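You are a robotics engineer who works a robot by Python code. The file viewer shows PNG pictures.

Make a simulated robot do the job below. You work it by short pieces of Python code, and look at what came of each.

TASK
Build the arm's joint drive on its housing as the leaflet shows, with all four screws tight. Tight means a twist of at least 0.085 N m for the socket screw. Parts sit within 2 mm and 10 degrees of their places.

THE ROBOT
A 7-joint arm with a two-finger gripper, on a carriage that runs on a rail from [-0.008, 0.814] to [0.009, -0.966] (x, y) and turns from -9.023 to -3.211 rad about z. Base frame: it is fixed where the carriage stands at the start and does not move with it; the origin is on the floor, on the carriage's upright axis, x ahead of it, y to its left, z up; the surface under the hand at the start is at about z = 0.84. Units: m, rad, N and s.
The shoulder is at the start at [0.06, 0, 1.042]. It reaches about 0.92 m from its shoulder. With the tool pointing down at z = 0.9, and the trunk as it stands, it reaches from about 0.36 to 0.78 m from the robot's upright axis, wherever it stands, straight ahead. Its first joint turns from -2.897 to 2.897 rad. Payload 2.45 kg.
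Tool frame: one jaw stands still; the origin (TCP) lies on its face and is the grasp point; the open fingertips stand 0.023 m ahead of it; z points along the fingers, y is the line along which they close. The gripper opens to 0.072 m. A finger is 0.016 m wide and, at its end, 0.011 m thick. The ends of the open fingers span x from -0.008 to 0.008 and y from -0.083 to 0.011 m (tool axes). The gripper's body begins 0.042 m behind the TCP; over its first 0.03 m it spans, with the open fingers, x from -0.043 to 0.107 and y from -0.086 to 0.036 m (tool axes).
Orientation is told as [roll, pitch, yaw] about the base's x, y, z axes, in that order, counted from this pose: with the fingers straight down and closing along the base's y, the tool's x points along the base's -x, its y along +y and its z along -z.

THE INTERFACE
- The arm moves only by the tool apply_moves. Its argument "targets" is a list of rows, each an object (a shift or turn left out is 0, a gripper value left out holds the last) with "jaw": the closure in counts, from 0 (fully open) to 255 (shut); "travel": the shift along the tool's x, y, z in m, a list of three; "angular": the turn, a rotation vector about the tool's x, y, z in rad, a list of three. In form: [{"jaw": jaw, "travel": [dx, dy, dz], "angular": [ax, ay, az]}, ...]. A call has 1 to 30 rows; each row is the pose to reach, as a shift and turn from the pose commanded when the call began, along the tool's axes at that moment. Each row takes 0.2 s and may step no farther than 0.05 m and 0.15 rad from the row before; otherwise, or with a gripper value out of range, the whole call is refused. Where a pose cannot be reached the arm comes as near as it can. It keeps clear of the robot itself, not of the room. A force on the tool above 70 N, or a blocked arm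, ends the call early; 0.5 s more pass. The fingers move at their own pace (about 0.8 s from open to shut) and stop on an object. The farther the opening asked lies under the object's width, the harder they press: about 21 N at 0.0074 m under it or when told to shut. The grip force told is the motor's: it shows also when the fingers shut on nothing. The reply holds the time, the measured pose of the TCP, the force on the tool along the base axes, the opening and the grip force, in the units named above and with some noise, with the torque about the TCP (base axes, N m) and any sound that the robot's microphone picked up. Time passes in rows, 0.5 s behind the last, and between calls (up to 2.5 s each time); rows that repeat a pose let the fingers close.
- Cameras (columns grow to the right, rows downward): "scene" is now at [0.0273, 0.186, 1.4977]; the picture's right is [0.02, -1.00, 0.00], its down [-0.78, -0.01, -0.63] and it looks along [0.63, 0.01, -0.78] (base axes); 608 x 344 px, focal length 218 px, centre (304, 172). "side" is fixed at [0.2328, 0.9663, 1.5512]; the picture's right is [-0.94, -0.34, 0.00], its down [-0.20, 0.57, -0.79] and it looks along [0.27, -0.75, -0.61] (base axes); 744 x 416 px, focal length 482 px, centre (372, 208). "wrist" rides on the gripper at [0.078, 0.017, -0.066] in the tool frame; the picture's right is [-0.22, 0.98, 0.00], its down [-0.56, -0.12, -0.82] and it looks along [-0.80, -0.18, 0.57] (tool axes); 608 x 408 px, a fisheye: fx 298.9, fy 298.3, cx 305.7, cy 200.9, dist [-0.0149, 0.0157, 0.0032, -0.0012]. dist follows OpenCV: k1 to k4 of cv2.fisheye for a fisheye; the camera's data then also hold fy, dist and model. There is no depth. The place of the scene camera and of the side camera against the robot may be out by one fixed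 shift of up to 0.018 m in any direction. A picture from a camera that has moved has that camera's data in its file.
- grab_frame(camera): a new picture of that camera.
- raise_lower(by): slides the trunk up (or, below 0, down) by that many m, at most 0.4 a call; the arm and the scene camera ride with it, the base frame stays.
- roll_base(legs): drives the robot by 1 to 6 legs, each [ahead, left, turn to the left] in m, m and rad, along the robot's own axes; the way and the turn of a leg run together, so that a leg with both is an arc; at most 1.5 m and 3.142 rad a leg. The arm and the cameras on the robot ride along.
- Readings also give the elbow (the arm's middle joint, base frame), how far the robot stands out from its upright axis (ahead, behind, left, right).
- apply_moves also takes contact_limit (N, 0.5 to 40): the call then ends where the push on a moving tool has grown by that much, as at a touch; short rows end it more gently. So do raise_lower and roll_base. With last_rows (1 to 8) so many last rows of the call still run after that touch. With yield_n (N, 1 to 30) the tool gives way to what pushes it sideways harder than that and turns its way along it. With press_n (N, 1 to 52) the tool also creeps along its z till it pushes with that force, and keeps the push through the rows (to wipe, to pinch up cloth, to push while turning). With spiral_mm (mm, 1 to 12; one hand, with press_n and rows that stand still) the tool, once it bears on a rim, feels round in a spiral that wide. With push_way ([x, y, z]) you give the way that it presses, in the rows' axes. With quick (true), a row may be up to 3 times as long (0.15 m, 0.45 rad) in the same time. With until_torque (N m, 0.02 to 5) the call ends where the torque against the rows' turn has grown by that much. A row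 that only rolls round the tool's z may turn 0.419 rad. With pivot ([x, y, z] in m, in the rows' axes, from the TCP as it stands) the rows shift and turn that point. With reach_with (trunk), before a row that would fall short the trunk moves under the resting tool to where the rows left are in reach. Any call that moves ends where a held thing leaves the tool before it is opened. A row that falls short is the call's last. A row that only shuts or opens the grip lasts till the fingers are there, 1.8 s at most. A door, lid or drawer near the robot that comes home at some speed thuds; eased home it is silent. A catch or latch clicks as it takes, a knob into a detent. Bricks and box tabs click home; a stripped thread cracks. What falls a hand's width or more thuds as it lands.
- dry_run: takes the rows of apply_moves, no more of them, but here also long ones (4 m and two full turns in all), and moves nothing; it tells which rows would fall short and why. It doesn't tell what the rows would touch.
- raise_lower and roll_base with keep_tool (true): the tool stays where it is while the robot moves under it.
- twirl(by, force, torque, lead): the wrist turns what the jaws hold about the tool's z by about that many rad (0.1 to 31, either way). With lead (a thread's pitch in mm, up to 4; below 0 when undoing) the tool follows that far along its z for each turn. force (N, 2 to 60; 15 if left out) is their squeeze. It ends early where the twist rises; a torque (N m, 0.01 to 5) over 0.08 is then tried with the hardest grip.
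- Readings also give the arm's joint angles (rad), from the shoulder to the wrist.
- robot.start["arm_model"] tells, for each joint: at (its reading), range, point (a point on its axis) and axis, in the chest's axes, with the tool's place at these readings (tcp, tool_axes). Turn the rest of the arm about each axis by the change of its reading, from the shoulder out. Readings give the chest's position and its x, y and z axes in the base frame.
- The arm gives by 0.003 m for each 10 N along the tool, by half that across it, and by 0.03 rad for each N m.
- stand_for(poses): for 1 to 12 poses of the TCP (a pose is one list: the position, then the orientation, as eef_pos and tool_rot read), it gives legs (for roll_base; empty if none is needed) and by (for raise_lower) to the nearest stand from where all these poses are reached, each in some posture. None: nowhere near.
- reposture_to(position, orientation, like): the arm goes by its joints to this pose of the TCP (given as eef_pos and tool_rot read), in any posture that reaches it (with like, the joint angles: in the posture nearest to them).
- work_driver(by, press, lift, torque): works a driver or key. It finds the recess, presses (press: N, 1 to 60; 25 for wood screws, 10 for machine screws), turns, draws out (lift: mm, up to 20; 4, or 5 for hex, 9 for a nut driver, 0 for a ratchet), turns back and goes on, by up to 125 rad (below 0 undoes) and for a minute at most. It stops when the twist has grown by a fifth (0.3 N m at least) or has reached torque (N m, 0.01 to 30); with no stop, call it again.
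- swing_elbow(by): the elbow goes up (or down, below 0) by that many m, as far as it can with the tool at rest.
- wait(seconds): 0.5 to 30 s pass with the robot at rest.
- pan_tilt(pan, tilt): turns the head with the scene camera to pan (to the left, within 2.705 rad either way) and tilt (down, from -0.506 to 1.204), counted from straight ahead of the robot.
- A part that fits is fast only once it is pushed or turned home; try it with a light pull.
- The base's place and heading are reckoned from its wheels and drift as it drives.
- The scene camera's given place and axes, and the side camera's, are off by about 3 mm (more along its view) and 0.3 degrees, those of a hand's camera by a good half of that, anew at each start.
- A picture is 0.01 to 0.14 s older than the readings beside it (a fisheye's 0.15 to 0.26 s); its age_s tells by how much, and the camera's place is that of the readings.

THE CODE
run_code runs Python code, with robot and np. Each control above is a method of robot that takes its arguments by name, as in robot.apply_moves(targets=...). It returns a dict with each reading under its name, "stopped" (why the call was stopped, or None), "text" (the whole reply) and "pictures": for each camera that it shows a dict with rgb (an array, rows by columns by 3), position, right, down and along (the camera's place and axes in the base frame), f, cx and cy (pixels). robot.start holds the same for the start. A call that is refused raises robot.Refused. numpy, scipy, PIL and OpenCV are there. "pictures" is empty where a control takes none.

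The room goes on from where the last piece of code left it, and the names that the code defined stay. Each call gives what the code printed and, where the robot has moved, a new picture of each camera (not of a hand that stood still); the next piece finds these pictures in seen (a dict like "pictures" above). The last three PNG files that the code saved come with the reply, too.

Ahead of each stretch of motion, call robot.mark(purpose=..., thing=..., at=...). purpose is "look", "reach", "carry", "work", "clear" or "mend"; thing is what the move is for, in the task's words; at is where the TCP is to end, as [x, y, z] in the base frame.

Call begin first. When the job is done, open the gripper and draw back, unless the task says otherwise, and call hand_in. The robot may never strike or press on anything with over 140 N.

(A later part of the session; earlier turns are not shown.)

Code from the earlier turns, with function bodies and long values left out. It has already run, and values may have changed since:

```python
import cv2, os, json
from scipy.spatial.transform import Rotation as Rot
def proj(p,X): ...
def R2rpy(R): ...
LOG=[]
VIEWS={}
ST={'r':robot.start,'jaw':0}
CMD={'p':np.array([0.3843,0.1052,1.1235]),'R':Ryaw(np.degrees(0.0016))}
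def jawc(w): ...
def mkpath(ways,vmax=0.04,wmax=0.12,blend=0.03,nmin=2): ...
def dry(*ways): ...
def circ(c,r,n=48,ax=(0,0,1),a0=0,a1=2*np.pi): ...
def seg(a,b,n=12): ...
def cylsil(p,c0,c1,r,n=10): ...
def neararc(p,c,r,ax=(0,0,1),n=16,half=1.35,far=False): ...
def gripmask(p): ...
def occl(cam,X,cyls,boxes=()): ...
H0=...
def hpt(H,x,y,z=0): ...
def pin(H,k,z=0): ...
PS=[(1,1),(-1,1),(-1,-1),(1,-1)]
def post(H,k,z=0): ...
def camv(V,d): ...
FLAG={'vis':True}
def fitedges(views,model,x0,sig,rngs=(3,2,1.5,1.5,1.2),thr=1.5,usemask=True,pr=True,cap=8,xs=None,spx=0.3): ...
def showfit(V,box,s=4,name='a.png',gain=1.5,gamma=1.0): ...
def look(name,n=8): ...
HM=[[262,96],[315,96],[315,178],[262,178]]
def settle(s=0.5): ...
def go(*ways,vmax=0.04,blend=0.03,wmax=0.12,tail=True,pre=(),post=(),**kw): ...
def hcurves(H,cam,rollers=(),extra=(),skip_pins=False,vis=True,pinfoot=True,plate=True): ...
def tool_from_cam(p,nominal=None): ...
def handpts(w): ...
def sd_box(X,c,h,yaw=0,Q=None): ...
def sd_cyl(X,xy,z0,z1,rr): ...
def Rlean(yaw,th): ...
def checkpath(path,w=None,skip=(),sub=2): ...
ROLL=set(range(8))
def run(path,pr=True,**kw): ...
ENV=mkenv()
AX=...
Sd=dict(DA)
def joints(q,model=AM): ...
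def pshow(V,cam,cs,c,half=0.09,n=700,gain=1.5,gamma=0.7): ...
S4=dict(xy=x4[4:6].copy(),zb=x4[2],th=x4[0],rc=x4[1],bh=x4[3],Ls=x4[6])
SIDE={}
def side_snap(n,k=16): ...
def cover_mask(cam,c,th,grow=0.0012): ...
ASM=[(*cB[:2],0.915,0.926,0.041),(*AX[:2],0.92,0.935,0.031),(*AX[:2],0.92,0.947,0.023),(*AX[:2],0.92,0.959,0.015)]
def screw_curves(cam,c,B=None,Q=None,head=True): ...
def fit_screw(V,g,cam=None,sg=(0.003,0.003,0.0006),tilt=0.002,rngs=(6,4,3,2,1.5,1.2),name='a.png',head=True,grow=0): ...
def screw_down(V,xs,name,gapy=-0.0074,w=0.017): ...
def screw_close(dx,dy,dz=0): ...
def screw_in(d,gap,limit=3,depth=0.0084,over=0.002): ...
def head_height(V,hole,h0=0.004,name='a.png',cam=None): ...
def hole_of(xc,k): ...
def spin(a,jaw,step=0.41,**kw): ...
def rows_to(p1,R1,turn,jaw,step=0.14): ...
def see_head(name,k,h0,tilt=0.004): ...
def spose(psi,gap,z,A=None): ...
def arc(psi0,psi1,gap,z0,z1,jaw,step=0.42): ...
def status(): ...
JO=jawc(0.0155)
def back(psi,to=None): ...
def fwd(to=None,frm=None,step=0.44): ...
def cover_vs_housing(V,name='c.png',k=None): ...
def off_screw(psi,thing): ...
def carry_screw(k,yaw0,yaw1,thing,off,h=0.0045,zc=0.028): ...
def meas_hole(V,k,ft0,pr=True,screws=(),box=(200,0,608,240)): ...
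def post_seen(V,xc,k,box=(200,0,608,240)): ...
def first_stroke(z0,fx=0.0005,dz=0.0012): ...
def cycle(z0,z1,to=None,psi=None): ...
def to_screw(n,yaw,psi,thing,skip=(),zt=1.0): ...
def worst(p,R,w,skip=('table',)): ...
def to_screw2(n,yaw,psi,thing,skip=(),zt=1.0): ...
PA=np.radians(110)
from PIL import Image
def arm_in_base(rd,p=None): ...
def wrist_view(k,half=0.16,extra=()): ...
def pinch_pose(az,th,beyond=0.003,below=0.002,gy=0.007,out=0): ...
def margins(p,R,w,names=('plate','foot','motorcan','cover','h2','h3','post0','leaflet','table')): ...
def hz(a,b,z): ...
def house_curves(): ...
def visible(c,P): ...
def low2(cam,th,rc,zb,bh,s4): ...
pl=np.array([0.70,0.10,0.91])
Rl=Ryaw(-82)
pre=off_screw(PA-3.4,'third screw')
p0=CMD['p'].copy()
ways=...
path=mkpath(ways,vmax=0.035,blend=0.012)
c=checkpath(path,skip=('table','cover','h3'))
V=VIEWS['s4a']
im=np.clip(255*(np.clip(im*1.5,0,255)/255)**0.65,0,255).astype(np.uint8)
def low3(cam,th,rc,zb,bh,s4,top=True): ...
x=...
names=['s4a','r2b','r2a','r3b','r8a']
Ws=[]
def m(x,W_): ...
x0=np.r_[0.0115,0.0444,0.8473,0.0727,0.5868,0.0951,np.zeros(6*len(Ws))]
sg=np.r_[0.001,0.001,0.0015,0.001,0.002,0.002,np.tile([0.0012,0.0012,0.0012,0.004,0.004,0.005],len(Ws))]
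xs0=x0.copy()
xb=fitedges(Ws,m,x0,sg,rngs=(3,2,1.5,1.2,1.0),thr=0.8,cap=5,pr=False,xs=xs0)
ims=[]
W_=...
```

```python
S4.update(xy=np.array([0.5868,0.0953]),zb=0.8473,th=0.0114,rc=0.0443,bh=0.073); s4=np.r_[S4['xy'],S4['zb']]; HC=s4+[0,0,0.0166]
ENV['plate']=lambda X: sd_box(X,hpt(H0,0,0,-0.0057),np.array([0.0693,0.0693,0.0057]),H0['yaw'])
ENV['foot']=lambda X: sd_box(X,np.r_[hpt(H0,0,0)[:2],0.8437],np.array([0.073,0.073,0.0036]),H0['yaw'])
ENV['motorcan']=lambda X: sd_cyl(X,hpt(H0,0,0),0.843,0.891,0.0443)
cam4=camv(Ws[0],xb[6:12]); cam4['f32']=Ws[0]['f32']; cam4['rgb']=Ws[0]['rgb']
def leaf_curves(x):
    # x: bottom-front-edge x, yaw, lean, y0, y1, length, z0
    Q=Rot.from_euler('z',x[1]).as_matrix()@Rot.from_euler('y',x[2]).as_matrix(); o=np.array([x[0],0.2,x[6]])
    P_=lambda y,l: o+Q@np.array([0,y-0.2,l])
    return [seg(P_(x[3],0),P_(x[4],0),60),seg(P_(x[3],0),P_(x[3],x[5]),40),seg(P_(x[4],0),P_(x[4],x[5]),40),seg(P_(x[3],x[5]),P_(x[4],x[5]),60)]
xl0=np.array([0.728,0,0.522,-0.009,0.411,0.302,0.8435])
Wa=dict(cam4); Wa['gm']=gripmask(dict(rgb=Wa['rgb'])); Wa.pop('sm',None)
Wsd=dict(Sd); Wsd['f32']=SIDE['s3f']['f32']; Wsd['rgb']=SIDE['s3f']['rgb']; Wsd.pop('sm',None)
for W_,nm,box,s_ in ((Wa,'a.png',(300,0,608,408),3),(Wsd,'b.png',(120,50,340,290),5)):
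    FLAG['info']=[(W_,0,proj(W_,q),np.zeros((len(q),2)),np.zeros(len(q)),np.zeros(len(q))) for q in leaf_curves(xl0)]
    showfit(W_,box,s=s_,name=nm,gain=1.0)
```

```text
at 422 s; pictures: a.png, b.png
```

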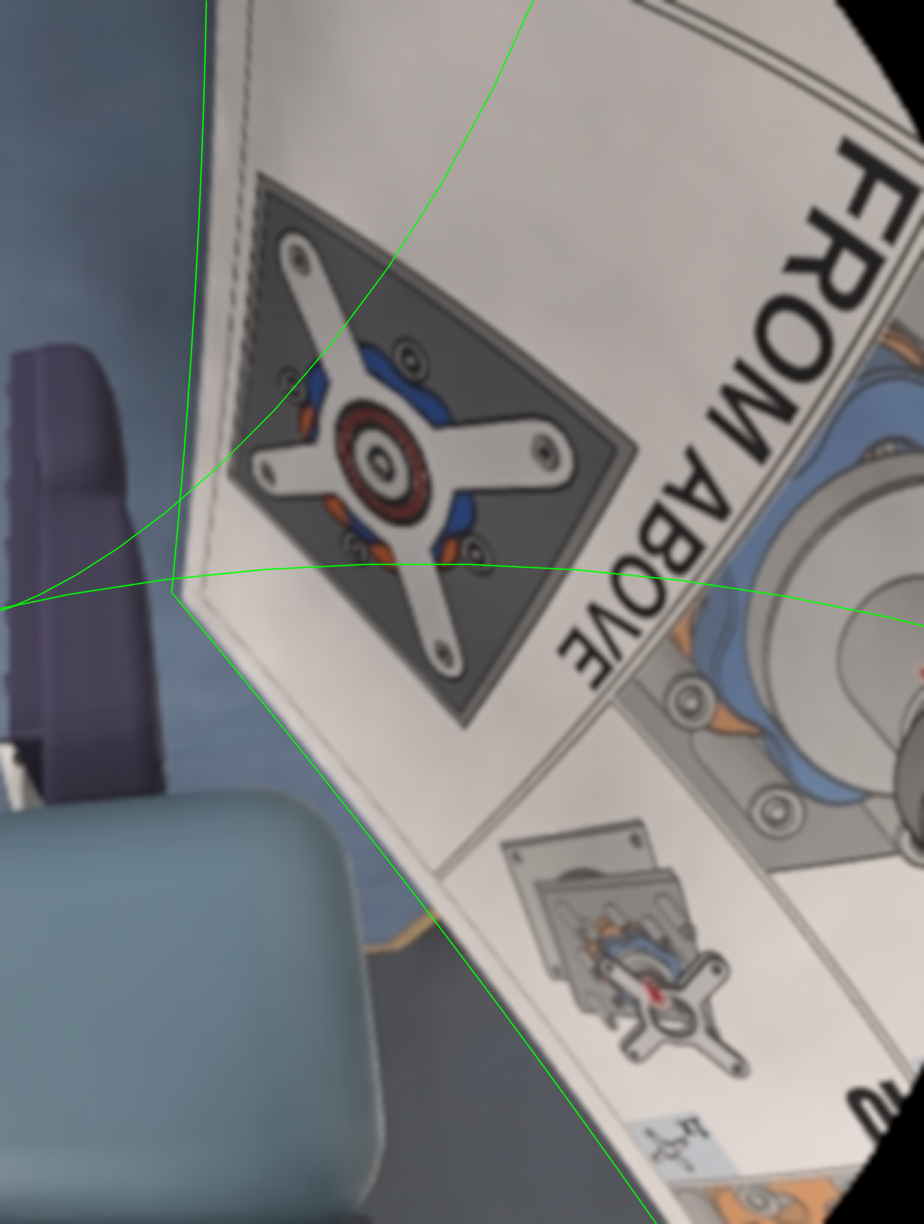

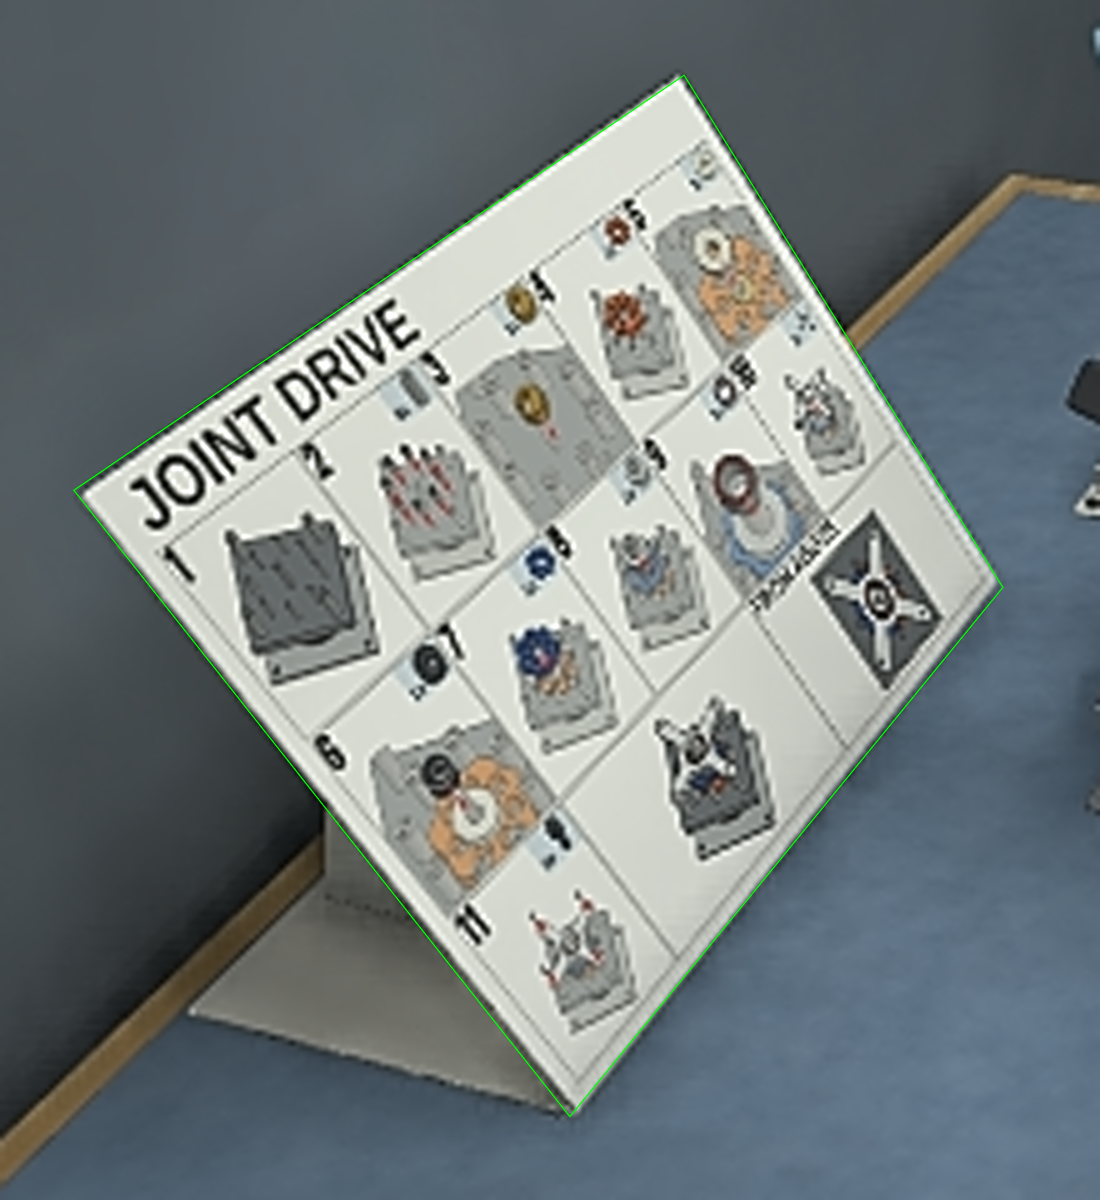

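```python
def lm(x,W_):
    cs=leaf_curves(x)
    if W_ is Wa: return [cs[0][:22],cs[1][:20]]
    return cs
xl=fitedges([Wa,Wsd],lm,xl0,[0.003,0.005,0.01,0.003,0.003,0.003,0.0005],rngs=(5,3,2,1.5,1.2),thr=2,cap=10)
Ql=Rot.from_euler('z',xl[1]).as_matrix()@Rot.from_euler('y',xl[2]).as_matrix(); nl=Ql[:,0]; ol=np.array([xl[0],0.2,xl[6]])
ENV['leaflet']=lambda X: sd_box(X,ol+Ql@np.array([0.002,0,0.151]),np.array([0.002,0.212,0.152]),Q=Ql)
from scipy.optimize import least_squares
def ik(p,R,q0,rd=None):
    rd=rd or LOG[-1]; ch=np.array(rd['chest position']); CA=np.array(rd['chest axes']).T
    def f(q):
        P,A,Rq=joints(q); return np.r_[(ch+CA@P[7]-p)*1000,Rot.from_matrix(CA@Rq@R.T).as_rotvec()*300,(q-q0)*0.3]
    return least_squares(f,q0).x
def wrist_gap(q,p,rd=None):
    rd=dict(rd or LOG[-1]); rd['joint angles']=q; P,A,R=arm_in_base(rd,p); a=A[5]; c=nl@a; s=np.sqrt(1-c*c)
    sup=max(0.046*s+max(0.022*c,0),0.039*s+max(-0.036*c,0)); return (ol-P[5])@nl-sup,sup,A[5].round(2),np.degrees(np.arccos(A[4]@A[6])),P[3].round(3)
q=np.array(LOG[-1]['joint angles'])
for th in (10,25,40,48,50,52):
    p,R=pinch_pose(6,th); q=ik(p,R,q); print(th,q.round(2),wrist_gap(q,p))
for az in (3,6,9):
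    for th in (49,51):
        p,R=pinch_pose(az,th); print(az,th,margins(p,R,0.0145,names=('plate','foot','motorcan','h2')))
```

```text
fit [728.36  11.9  526.47 -10.5  408.92 299.49 845.15] 
 sd [0.11 0.61 0.91 0.34 0.25 0.16 0.23] n 239 med px 0.1
10 [-0.22  0.88 -0.37  1.59  0.04  1.07 -0.67] (np.float64(0.14843968473177802), np.float64(0.04975749042196953), array([ 0.37,  0.72, -0.59]), np.float64(52.399835294671625), array([0.388, 0.173, 1.274]))
25 [-0.2   1.01 -0.38  1.36 -0.19  1.51 -0.75] (np.float64(0.09558899489627226), np.float64(0.05022585020264906), array([ 0.26,  0.66, -0.7 ]), np.float64(72.70888349105998), array([0.415, 0.174, 1.229]))
40 [-0.17  1.15 -0.36  1.11 -0.45  1.98 -0.92] (np.float64(0.042189774403883884), np.float64(0.050506691691616604), array([ 0.15,  0.54, -0.83]), np.float64(92.70391173230485), array([0.44 , 0.166, 1.174]))
48 [-0.15  1.24 -0.35  0.96 -0.65  2.27 -1.08] (np.float64(0.014714699215560657), np.float64(0.05060593713195762), array([ 0.09,  0.42, -0.9 ]), np.float64(103.40782548173327), array([0.451, 0.16 , 1.14 ]))
50 [-0.14  1.26 -0.35  0.93 -0.71  2.35 -1.13] (np.float64(0.008041462347841095), np.float64(0.05062671715487084), array([ 0.08,  0.38, -0.92]), np.float64(106.107611411255), array([0.453, 0.158, 1.131]))
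52 [-0.14  1.29 -0.34  0.89 -0.78  2.44 -1.19] (np.float64(0.0014619105179952546), np.float64(0.05064701301021627), array([ 0.07,  0.33, -0.94]), np.float64(108.82172386661648), array([0.456, 0.155, 1.121]))
3 49 {'plate': (2.7, 'fix'), 'foot': (2.5, 'fix'), 'motorcan': (1.6, 'mov'), 'h2': (12.7, 'cam'), 'P5leaf': 61}
3 51 {'plate': (4.0, 'fix'), 'foot': (2.2, 'fix'), 'motorcan': (1.6, 'mov'), 'h2': (12.4, 'cam'), 'P5leaf': 55}
6 49 {'plate': (1.7, 'fix'), 'foot': (2.5, 'fix'), 'motorcan': (2.2, 'mov'), 'h2': (12.7, 'cam'), 'P5leaf': 62}
6 51 {'plate': (3.0, 'fix'), 'foot': (2.2, 'fix'), 'motorcan': (2.2, 'mov'), 'h2': (12.4, 'cam'), 'P5leaf': 55}
9 49 {'plate': (1.1, 'fix'), 'foot': (2.5, 'fix'), 'motorcan': (2.8, 'mov'), 'h2': (12.7, 'cam'), 'P5leaf': 63}
9 51 {'plate': (2.4, 'fix'), 'foot': (2.2, 'fix'), 'motorcan': (2.8, 'mov'), 'h2': (12.4, 'cam'), 'P5leaf': 57}
at 422 s; pictures: none, as the robot has not moved
```

```python
CT=np.array([0.0084,0,0.0233])
def ppose(th,out=0,dz=0,az=6,gy=0.0082,beyond=0.003,below=0.002):
    R=Rlean(az,-th); u=np.array([np.cos(np.radians(az)),np.sin(np.radians(az)),0])
    C=HC-u*(beyond-out)+[0,0,dz-below]+R[:,1]*gy
    return C-R@CT,R
def path_gaps(path,w=0.017,q0=None):
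    q=np.array(LOG[-1]['joint angles']) if q0 is None else q0; hp=handpts(w); out=[]
    for p,R,j in path:
        q=ik(p,R,q); g=wrist_gap(q,p)[0]
        m=min((round(1000*float(f(p+P_[::2]@R.T).min()),1),hn,en) for hn,P_ in hp.items() if hn!='wrist' for en,f in ENV.items())
        out.append((round(g*1000),m)); print(p.round(3),'wrist',round(g*1000),m)
    return out
pA,RA=ppose(44,0.014,0.003); p1,R1=ppose(33,0.034,0.010)
waysA=[(np.array([0.682,0.10,0.908]),Rlean(-38,-10)),(np.array([0.658,0.103,0.897]),Rlean(-4,-22)),(p1,R1),(pA,RA)]
path=mkpath(waysA,vmax=0.025,blend=0.008,wmax=0.13); print(len(path)); g=path_gaps(path)
for th,o,dz in ((47.5,0.008,0.0015),(50,0,0)):
    path_gaps([(*ppose(th,o,dz),0)])
dry(*waysA)
```

```text
17
[0.699 0.1   0.91 ] wrist 105 (22.0, 'body', 'cover')
[0.697 0.1   0.91 ] wrist 105 (26.7, 'body', 'cover')
[0.694 0.1   0.909] wrist 104 (27.4, 'body', 'cover')
[0.691 0.1   0.909] wrist 102 (28.4, 'body', 'cover')
[0.688 0.1   0.909] wrist 100 (27.2, 'body', 'cover')
[0.686 0.1   0.908] wrist 98 (24.9, 'body', 'cover')
[0.683 0.1   0.908] wrist 95 (22.0, 'body', 'cover')
[0.679 0.1   0.907] wrist 90 (21.8, 'body', 'cover')
[0.674 0.101 0.904] wrist 84 (24.0, 'cam', 'h2')
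[0.669 0.102 0.902] wrist 78 (23.9, 'cam', 'h2')
[0.665 0.102 0.9  ] wrist 73 (23.6, 'cam', 'h2')
[0.66  0.103 0.898] wrist 67 (24.0, 'cam', 'h2')
[0.652 0.104 0.894] wrist 59 (24.3, 'cam', 'h2')
[0.642 0.107 0.89 ] wrist 49 (21.2, 'fix', 'plate')
[0.632 0.108 0.884] wrist 36 (13.6, 'fix', 'plate')
[0.623 0.107 0.879] wrist 24 (8.0, 'fix', 'plate')
[0.619 0.107 0.876] wrist 18 (6.4, 'fix', 'foot')
[0.614 0.106 0.873] wrist 10 (4.2, 'fix', 'foot')
[0.606 0.106 0.87 ] wrist 8 (2.2, 'fix', 'foot')
every row is in reach
at 422 s; pictures: scene, wrist, side
```

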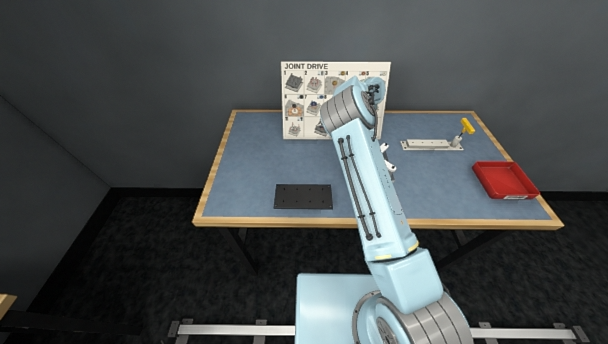

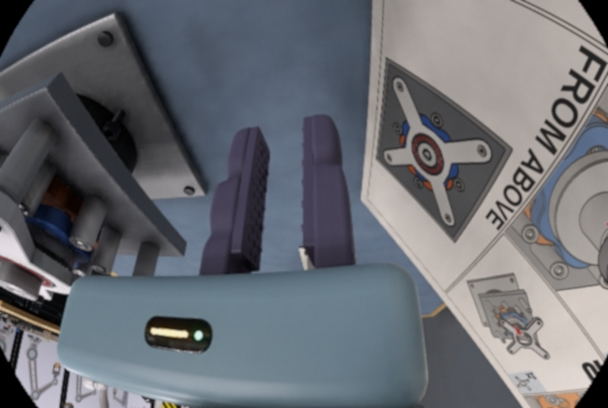

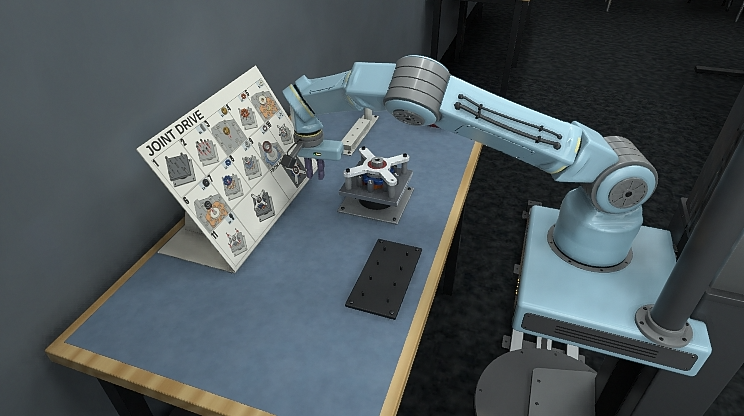

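```python
off4=np.array([0.0012,0.0012,0.0])
pA,RA=ppose(41,0.020,0.0055)
waysA=[(np.array([0.682,0.10,0.908]),Rlean(-38,-10)),(np.array([0.658,0.103,0.897]),Rlean(-4,-22)),(p1+off4,R1),(pA+off4,RA)]
robot.mark(purpose='reach',thing='fourth screw',at=list(ppose(50)[0]))
r=go(*waysA,vmax=0.02,blend=0.008,wmax=0.13); settle(1.0); status()
V=look('s4b',24); side_snap('s4b')
print(wrist_gap(np.array(LOG[-1]['joint angles']),CMD['p']))
```

```text
t 426.8 pos [0.6271, 0.1077, 0.8779] rot [0.003, 0.717, 0.105] F [-0.3, -0.3, 0.5] T [0.0, 0.01, -0.02] w 0.0165 0.0 STOP: 
t 427.8 pos [0.6271, 0.1078, 0.878] rot [0.003, 0.717, 0.105] F [-0.2, -0.1, 0.4] T [0.01, 0.0, 0.01] w 0.0165 0.0 STOP: 
   | mean force: [-0.14, 0.22, -0.04]
q [-0.152, 1.225, -0.37, 0.937, -0.532, 2.154, -1.005] elbow [0.4553, 0.1597, 1.1469] eef-cmd [ 0.0015 -0.0009 -0.0015]
s4b cmd [0.6256 0.1087 0.8795] fused [0.6261 0.1087 0.8783] [0.005  0.717  0.1043]
(np.float64(0.022795647189136535), np.float64(0.050179881152532683), array([ 0.17,  0.49, -0.86]), np.float64(99.36721171107115), array([0.45 , 0.161, 1.15 ]))
at 428 s; pictures: scene, wrist, side
```

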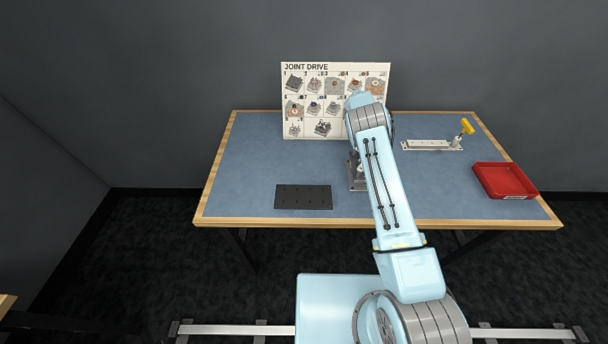

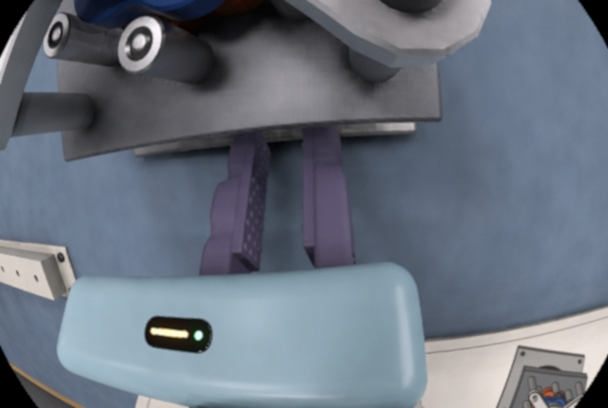

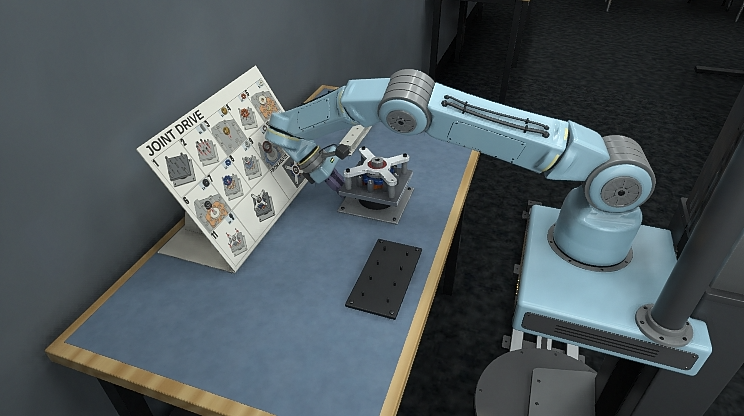

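```python
print(ROLL, HM if len(str(HM))<600 else '')
def under_curves(cam):
    h=0.0693; zp=0.9005; th=S4['th']; zb=S4['zb']; bh=S4['bh']; cs=[]; plate=[(hpt(H0,0,0,-th/2),[h,h,th/2+0.0008],H0['yaw'])]
    ps=[(*post(H0,k)[:2],zp,zp+0.045,0.009) for k in range(4)]+[(*pin(H0,j)[:2],zp,zp+0.027,0.008) for j in range(8)]
    vis=lambda q,cy=(),bx=plate: (occl(cam,q,list(cy),bx) if FLAG['vis'] else None)
    hh=h-0.0002
    outside=cam['position'][0]>hz(h,0.03,0)[0]+0.002
    z=zp-th+0.0002 if outside else zp-0.0002
    cs.append((seg(hz(hh,-h,z),hz(hh,h,z),70)[1:-1],'abs',None))
    q=seg(hz(hh-0.001,hh,zp-0.0002),hz(0.035,hh,zp-0.0002),24); cs.append((q,'abs',None))
    q=seg(hz(hh-0.001,-hh,zp-0.0002),hz(0.025,-hh,zp-0.0002),24); cs.append((q,'abs',vis(q,ps,[])))
    for sgn in (1,-1):
        q=seg(hz(bh-0.0005,sgn*(bh-0.0002),zb-0.0002),hz(bh-0.008,sgn*(bh-0.0002),zb-0.0002),6); cs.append((q,'abs',vis(q)))
    return cs
def loc4(V,pr=True,xs=None):
    W_=dict(V); W_.pop('sm',None); W_['gm']=gripmask(dict(rgb=V['rgb']))|cover_mask(V,hpt(H0,0,0,0.0361),H0['yaw']+np.pi/4)
    def m(x,W_):
        cam=camv(W_,x); cs=hcurves(H0,cam,rollers=ROLL,extra=ASM,vis=FLAG['vis'])
        return cam,cs+under_curves(cam)
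    x=fitedges([W_],m,np.zeros(6),[0.0015,0.0015,0.0015,0.003,0.003,0.004],rngs=(5,4,3,2,1.5,1.2),thr=1.2,cap=6,pr=pr,xs=xs)
    cam=camv(W_,x); cam['rgb']=V['rgb']; cam['f32']=V['f32']; V['loc']=cam; V['tool']=tool_from_cam(cam,False); showfit(W_,(0,0,500,200),s=3,name='a.png',gain=1.3,gamma=0.8)
    tq,tQ=V['tool']; print('tool',tq,R2rpy(tQ),'cmd-vis',CMD['p']-tq); print('head in tool',tQ.T@(HC-tq),'C-HC',tq+tQ@CT-HC); return x
x=loc4(V)
```

```text
{0, 1, 2, 3, 4, 5, 6, 7} [[262, 96], [315, 96], [315, 178], [262, 178]]
fit [  0.    -0.24   1.73  -1.74   1.23 -10.1 ] 
 sd [0.13 0.15 0.13 1.3  1.61 0.4 ] n 86 med px 0.25
tool [0.6258 0.1081 0.88  ] [0.0029 0.7184 0.0927] cmd-vis [-0.0002  0.0006 -0.0006]
head in tool [ 0.0195 -0.0092  0.0385] C-HC [0.0174 0.0108 0.0041]
at 428 s; pictures: a.png
```

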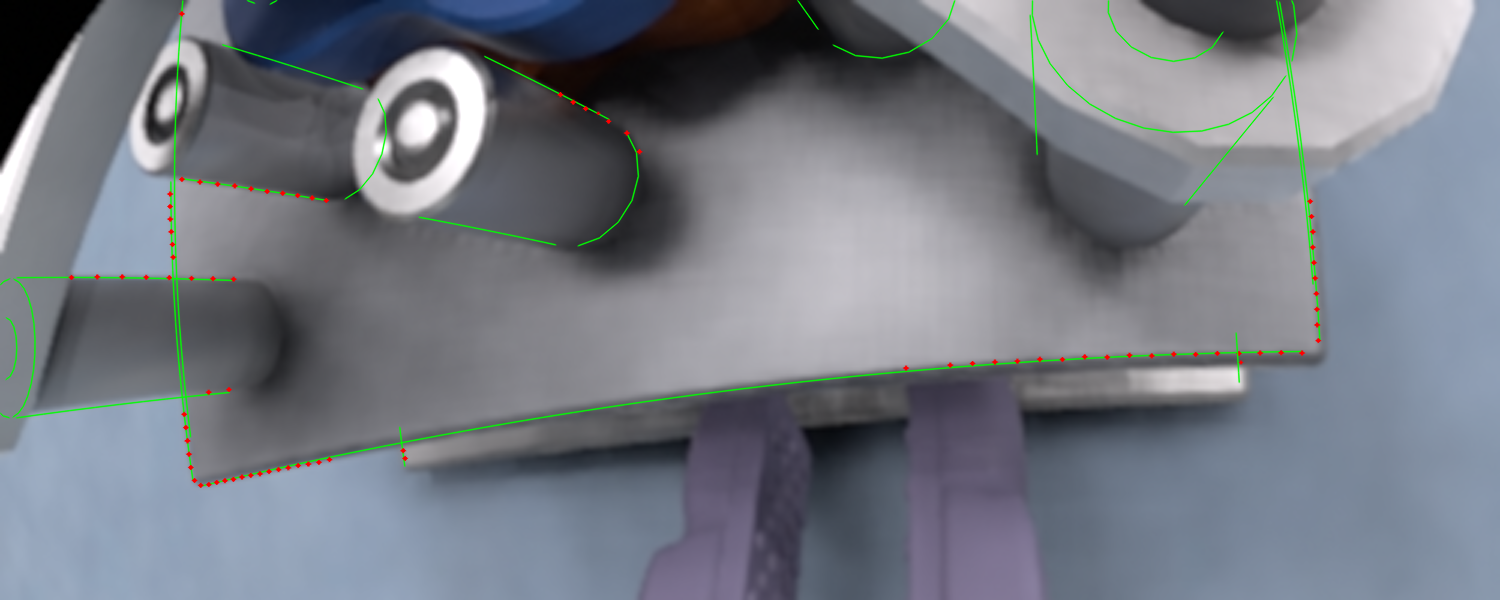

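```python
im=cv2.resize(V['f32'].astype(np.float32)[90:180,40:460],None,fx=4,fy=8,interpolation=cv2.INTER_CUBIC); im=np.clip(255*(np.clip(im*1.3,0,255)/255)**0.8,0,255).astype(np.uint8); Image.fromarray(im).save('b.png')
h=0.0693
for b in (-0.06,-0.04,0,0.04,0.06):
    print(b,[proj(V['loc'],hz(h,b,z))[0].round(1) for z in (0.9005,0.8891)])
```

```text
-0.06 [array([ 76. , 159.8]), array([ 95.3, 156. ])]
-0.04 [array([107.5, 152.9]), array([127.1, 149.4])]
0 [array([199. , 136.4]), array([214.9, 134.7])]
0.04 [array([334.3, 121.5]), array([335.9, 122. ])]
0.06 [array([408.1, 118. ]), array([400.8, 118.8])]
at 428 s; pictures: b.png
```

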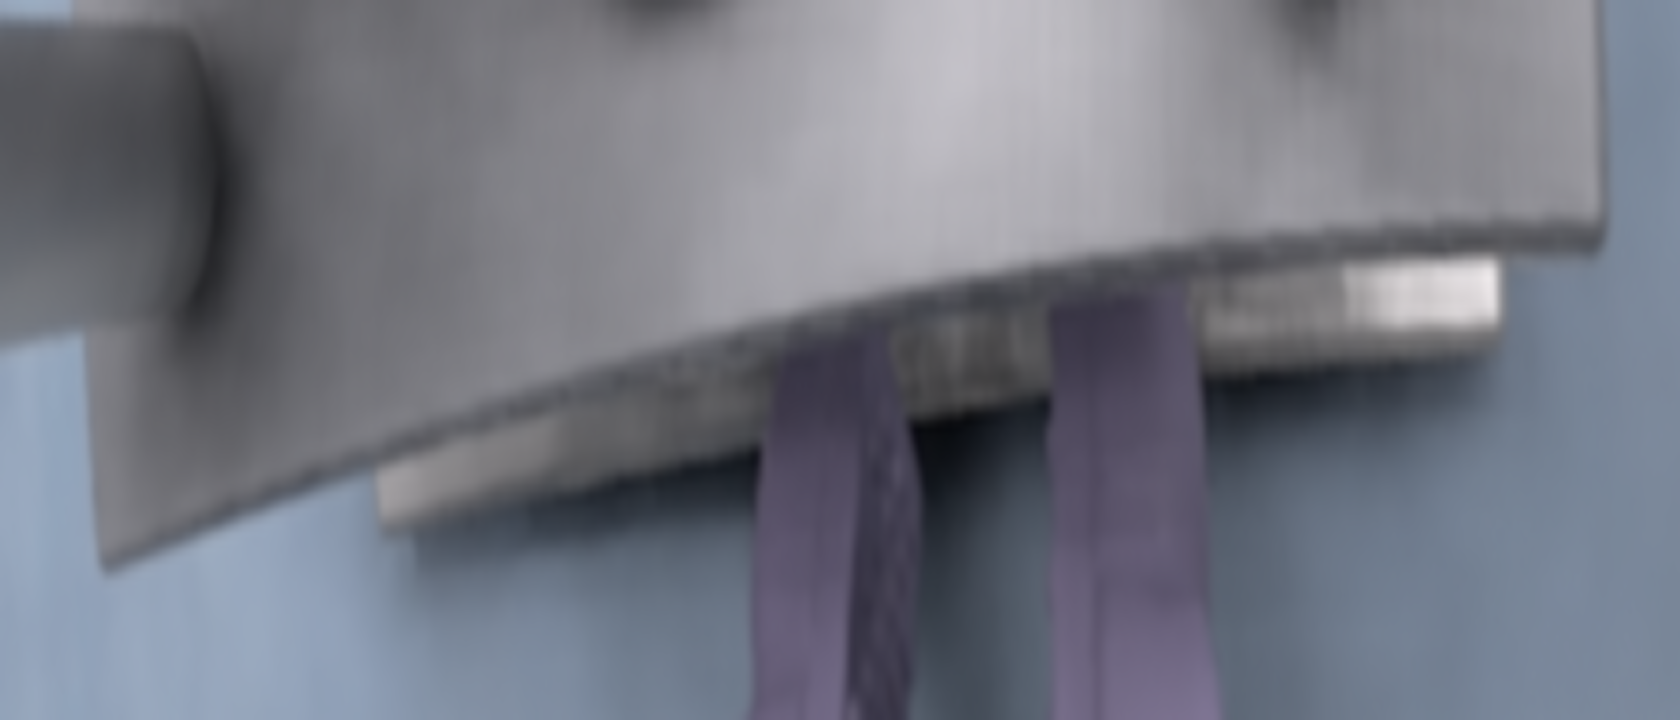

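```python
print(H0)
ONE=np.ones(3)/np.sqrt(3)
def under_curves(cam,ch):
    h=0.0693; zp=0.9005; th=S4['th']; zb=S4['zb']; bh=S4['bh']; cs=[]; plate=[(hpt(H0,0,0,-th/2),[h,h,th/2+0.0008],H0['yaw'])]
    ps=[(*post(H0,k)[:2],zp,zp+0.045,0.009) for k in range(4)]+[(*pin(H0,j)[:2],zp,zp+0.027,0.008) for j in range(8)]
    vis=lambda q,cy=(),bx=plate: (occl(cam,q,list(cy),bx) if FLAG['vis'] else None)
    outside=cam['position'][0]>hz(h,0.03,0)[0]
    z=zp-th+0.0008 if outside else zp-0.0008
    cs.append((seg(hz(h,-h,z),hz(h,h,z),70)[1:-2],-ONE,None))
    cs.append((seg(hz(h-ch,-h,zp),hz(h-ch,h,zp),70)[2:-2],ONE,None))
    for sgn in (1,-1):
        q=seg(hz(bh-0.0005,sgn*(bh-0.0002),zb-0.0002),hz(bh-0.008,sgn*(bh-0.0002),zb-0.0002),6); cs.append((q,'abs',vis(q)))
    for k in range(8):
        q=circ(pin(H0,k,0.0259),0.0066,28); cs.append((q,'abs',occl(cam,q,ASM) if FLAG['vis'] else None))
    q=neararc(cam,post(H0,0,0.0002),0.007,half=0.9,n=10); cs.append((q,'abs',None))
    return cs
def loc4(V,pr=True,xs=None):
    W_=dict(V); W_.pop('sm',None); W_['gm']=gripmask(dict(rgb=V['rgb']))|cover_mask(V,hpt(H0,0,0,0.0361),H0['yaw']+np.pi/4)
    def m(x,W_):
        cam=camv(W_,x[:6]); cs=hcurves(H0,cam,rollers=ROLL,extra=ASM,vis=FLAG['vis'])
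        if cam['position'][0]<=hz(0.0693,0,0)[0]: pass
        return cam,cs+under_curves(cam,x[6])
    x=fitedges([W_],m,np.r_[np.zeros(6),0.0008],[0.0015,0.0015,0.0015,0.003,0.003,0.004,0.0003],rngs=(5,4,3,2,1.5,1.2),thr=0.9,cap=5,pr=pr,xs=xs)
    cam=camv(W_,x[:6]); cam['rgb']=V['rgb']; cam['f32']=V['f32']; V['loc']=cam; V['tool']=tool_from_cam(cam,False); showfit(W_,(0,0,500,200),s=3,name='a.png',gain=1.3,gamma=0.8)
    tq,tQ=V['tool']; print('tool',tq,R2rpy(tQ),'cmd-vis',CMD['p']-tq); print('head in tool',tQ.T@(HC-tq),'C-HC',tq+tQ@CT-HC); return x
x=loc4(V)
```

```text
{'cx': 0.5387, 'cy': 0.079, 'zp': 0.9005, 'yaw': 0.009, 'half': np.float64(0.06933730374655396), 'post': np.float64(0.05153537066414548), 'rpost': np.float64(0.006991015039495184), 'hpost': np.float64(0.03605751364193326), 'rhole': np.float64(0.0030492629442023787), 'rc': np.float64(0.04545548499056914), 'rpin': np.float64(0.0029121386413840087), 'hpin': 0.026, 'rsh': 0.004, 'hsh': 0.0358, 'bhalf': 0.0725, 'zb': 0.845, 'bolt': 0.0635, 'th': 0.012, 'ch': np.float64(0.0021584983774288954)}
fit [-1.03 -0.16  1.   -2.17 -0.92 -0.13  1.17] 
 sd [0.07 0.07 0.05 0.75 0.84 0.24 0.02] n 199 med px 0.12
tool [0.6251 0.1083 0.8794] [0.002  0.7163 0.1022] cmd-vis [0.0004 0.0004 0.0001]
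head in tool [ 0.0196 -0.0091  0.0375] C-HC [0.0168 0.0108 0.0034]
at 428 s; pictures: a.png
```

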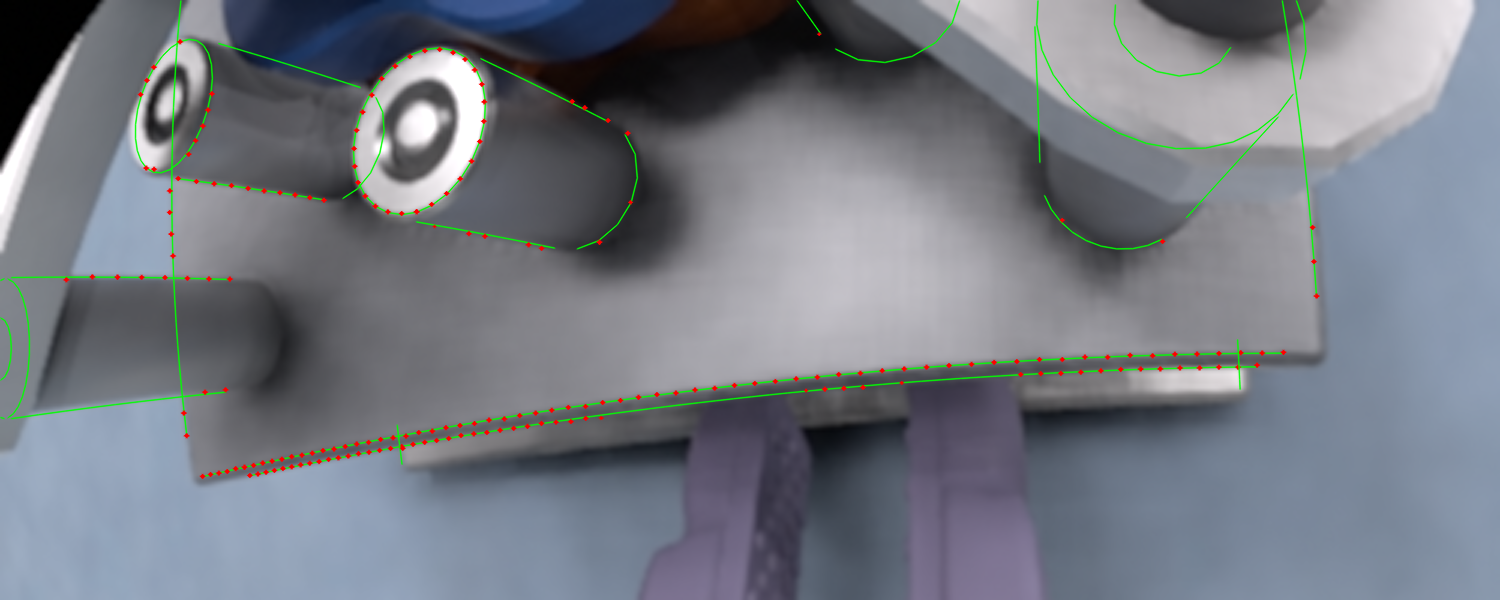

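```python
off4=np.array([0.0004,0.0006,0.0002])
def glide(target,fr=(0.2,0.45,0.7,0.9,1,1),limit=3,jaw=None):
    p0,R0_=CMD['p'].copy(),CMD['R'].copy(); p1,R1=target; rv=Rot.from_matrix(R0_.T@R1).as_rotvec(); c0=p0+R0_@CT; c1=p1+R1@CT; path=[]
    for f in fr:
        R=R0_@Rot.from_rotvec(rv*f).as_matrix(); path.append((c0+(c1-c0)*f-R@CT,R,ST['jaw'] if jaw is None else jaw))
    return path
pB,RB=ppose(48,0.0065,0.0014); path=glide((pB+off4,RB)); g=path_gaps([(p-off4,R,j) for p,R,j in path])
r=run(path,contact_limit=3); settle(0.9); status()
V=look('s4c',24); side_snap('s4c'); x=loc4(V)
print(wrist_gap(np.array(LOG[-1]['joint angles']),V['tool'][0]))
Image.fromarray(wrist_view('s4c',half=0.17)).save('b.png')
```

```text
[0.623 0.108 0.878] wrist 21 (7.9, 'fix', 'plate')
[0.619 0.107 0.876] wrist 17 (6.7, 'fix', 'plate')
[0.616 0.107 0.875] wrist 14 (5.6, 'fix', 'foot')
[0.614 0.106 0.873] wrist 11 (4.5, 'fix', 'foot')
[0.612 0.106 0.873] wrist 10 (4.0, 'fix', 'foot')
[0.612 0.106 0.873] wrist 10 (4.0, 'fix', 'foot')
t 429.2 pos [0.6135, 0.1052, 0.8725] rot [0.009, 0.837, 0.107] F [0.2, -0.3, -0.2] T [-0.02, 0.02, 0.03] w 0.0165 0.0 STOP: 
t 430.1 pos [0.6135, 0.1052, 0.8725] rot [0.009, 0.837, 0.105] F [-1.3, 0.4, 0.3] T [-0.02, -0.03, 0.01] w 0.0165 0.0 STOP: 
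   | mean force: [-0.06, 0.12, 0.35]
q [-0.143, 1.267, -0.361, 0.908, -0.667, 2.323, -1.112] elbow [0.4529, 0.157, 1.132] eef-cmd [ 0.0009 -0.0016 -0.0003]
s4c cmd [0.6126 0.1068 0.8728] fused [0.6126 0.1063 0.8723] [0.0071 0.8374 0.1037]
fit [-0.52  0.03  0.36 -2.95  0.07  1.36  1.18] 
 sd [0.07 0.06 0.04 0.77 0.98 0.2  0.02] n 226 med px 0.14
tool [0.6121 0.106  0.8727] [0.0027 0.8378 0.1018] cmd-vis [0.0005 0.0008 0.0002]
head in tool [ 0.0111 -0.0082  0.0254] C-HC [ 0.0025  0.0085 -0.0006]
(np.float64(0.009591787786455225), np.float64(0.05047624380730733), array([ 0.11,  0.4 , -0.91]), np.float64(105.19731384532328), array([0.454, 0.159, 1.133]))
at 430 s; pictures: scene, wrist, side, a.png, b.png
```

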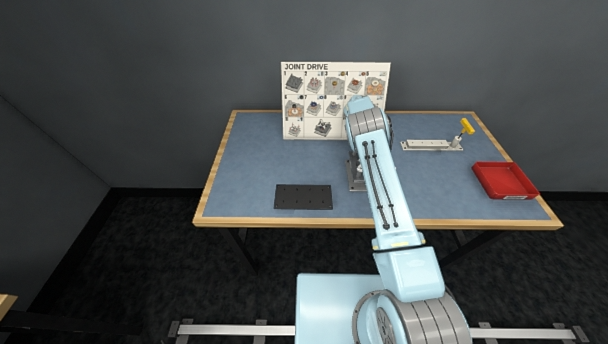

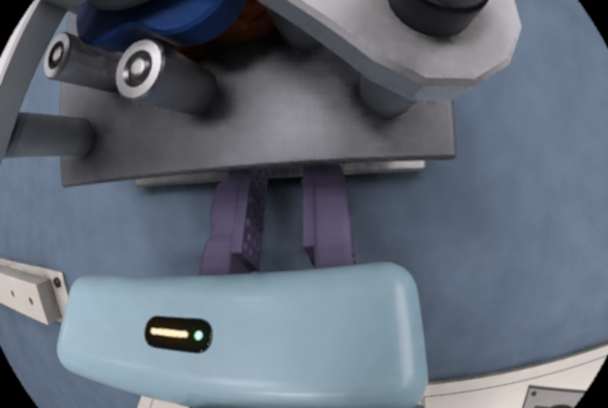

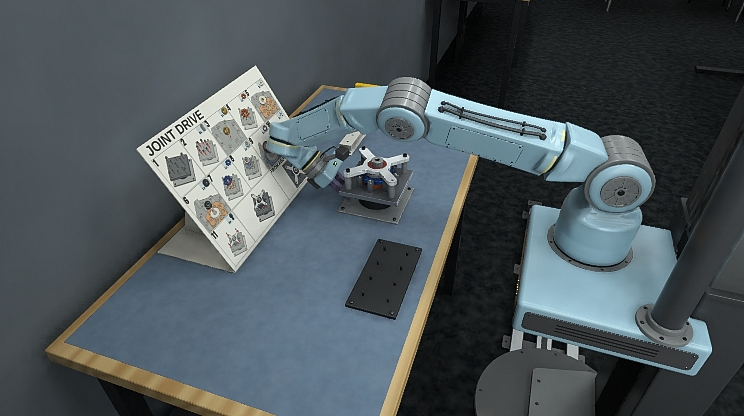

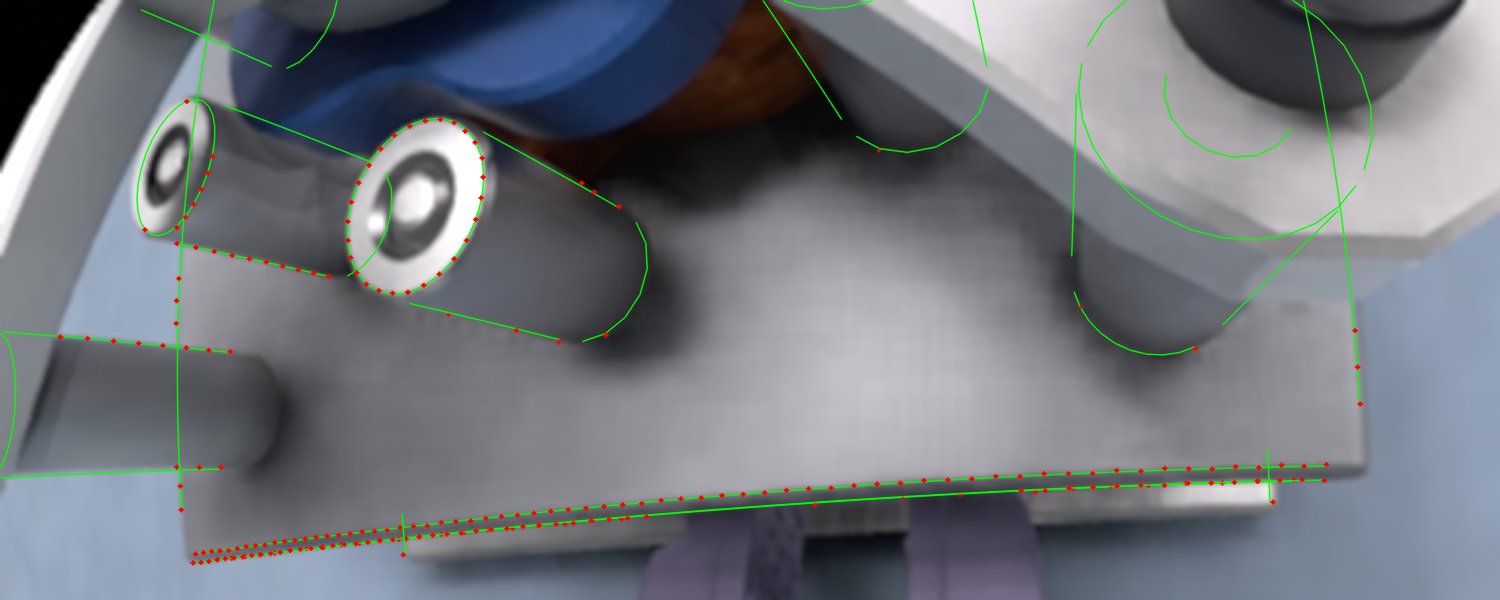

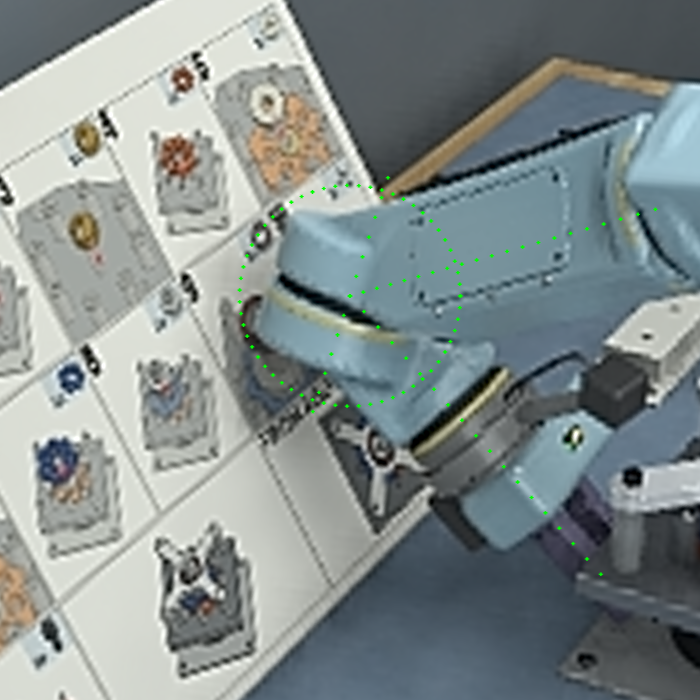

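```python
off4=np.array([0.0005,0.0008,0.0002])
pF,RF=ppose(50,0,0.0003); path=glide((pF+off4,RF),fr=(0.25,0.5,0.75,0.92,1,1))
r=run(path,contact_limit=2.5); settle(0.9); status()
V=look('s4d',24); side_snap('s4d'); x=loc4(V)
tq,tQ=V['tool']; print(wrist_gap(np.array(LOG[-1]['joint angles']),tq)); print(margins(tq+tQ@np.array([0.0004,-0.0003,0.0003]),tQ,0.0165,names=('plate','foot','motorcan','h2')))
ims=[pshow(SIDE[k],Sd,[],s4+[0.01,0,0.01],half=0.05,n=600,gain=1.6,gamma=0.7) for k in ('s4b','s4d')]; Image.fromarray(np.hstack(ims)).save('b.png')
```

```text
t 431.5 pos [0.6084, 0.1054, 0.8704] rot [0.001, 0.875, 0.098] F [-0.5, -0.2, 0.7] T [0.0, -0.01, 0.02] w 0.0165 0.0 STOP: 
t 432.4 pos [0.6084, 0.1053, 0.8704] rot [-0.001, 0.875, 0.098] F [-0.6, 0.1, 0.0] T [0.01, 0.01, 0.03] w 0.0165 0.1 STOP: 
   | mean force: [-0.19, 0.21, -0.06]
q [-0.145, 1.272, -0.36, 0.915, -0.703, 2.361, -1.134] elbow [0.4539, 0.1597, 1.1308] eef-cmd [ 0.0018 -0.0011 -0.0005]
s4d cmd [0.6066 0.1064 0.8709] fused [0.6071 0.1063 0.8708] [-0.0018  0.873   0.0958]
fit [-0.36  0.17  0.87 -3.91  0.42  1.71  1.17] 
 sd [0.07 0.07 0.05 0.83 0.98 0.21 0.02] n 219 med px 0.15
tool [0.6067 0.106  0.8718] [-0.0078  0.8738  0.0929] cmd-vis [-0.0001  0.0003 -0.0008]
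head in tool [ 0.0073 -0.0087  0.0211] C-HC [-0.0033  0.0084 -0.0006]
(np.float64(0.007872164142173281), np.float64(0.05058714238490276), array([ 0.09,  0.38, -0.92]), np.float64(106.41383798278692), array([0.454, 0.16 , 1.13 ]))
{'plate': (2.0, 'fix'), 'foot': (3.6, 'fix'), 'motorcan': (2.8, 'mov'), 'h2': (13.7, 'cam'), 'P5leaf': 59}
at 432 s; pictures: scene, wrist, side, a.png, b.png
```

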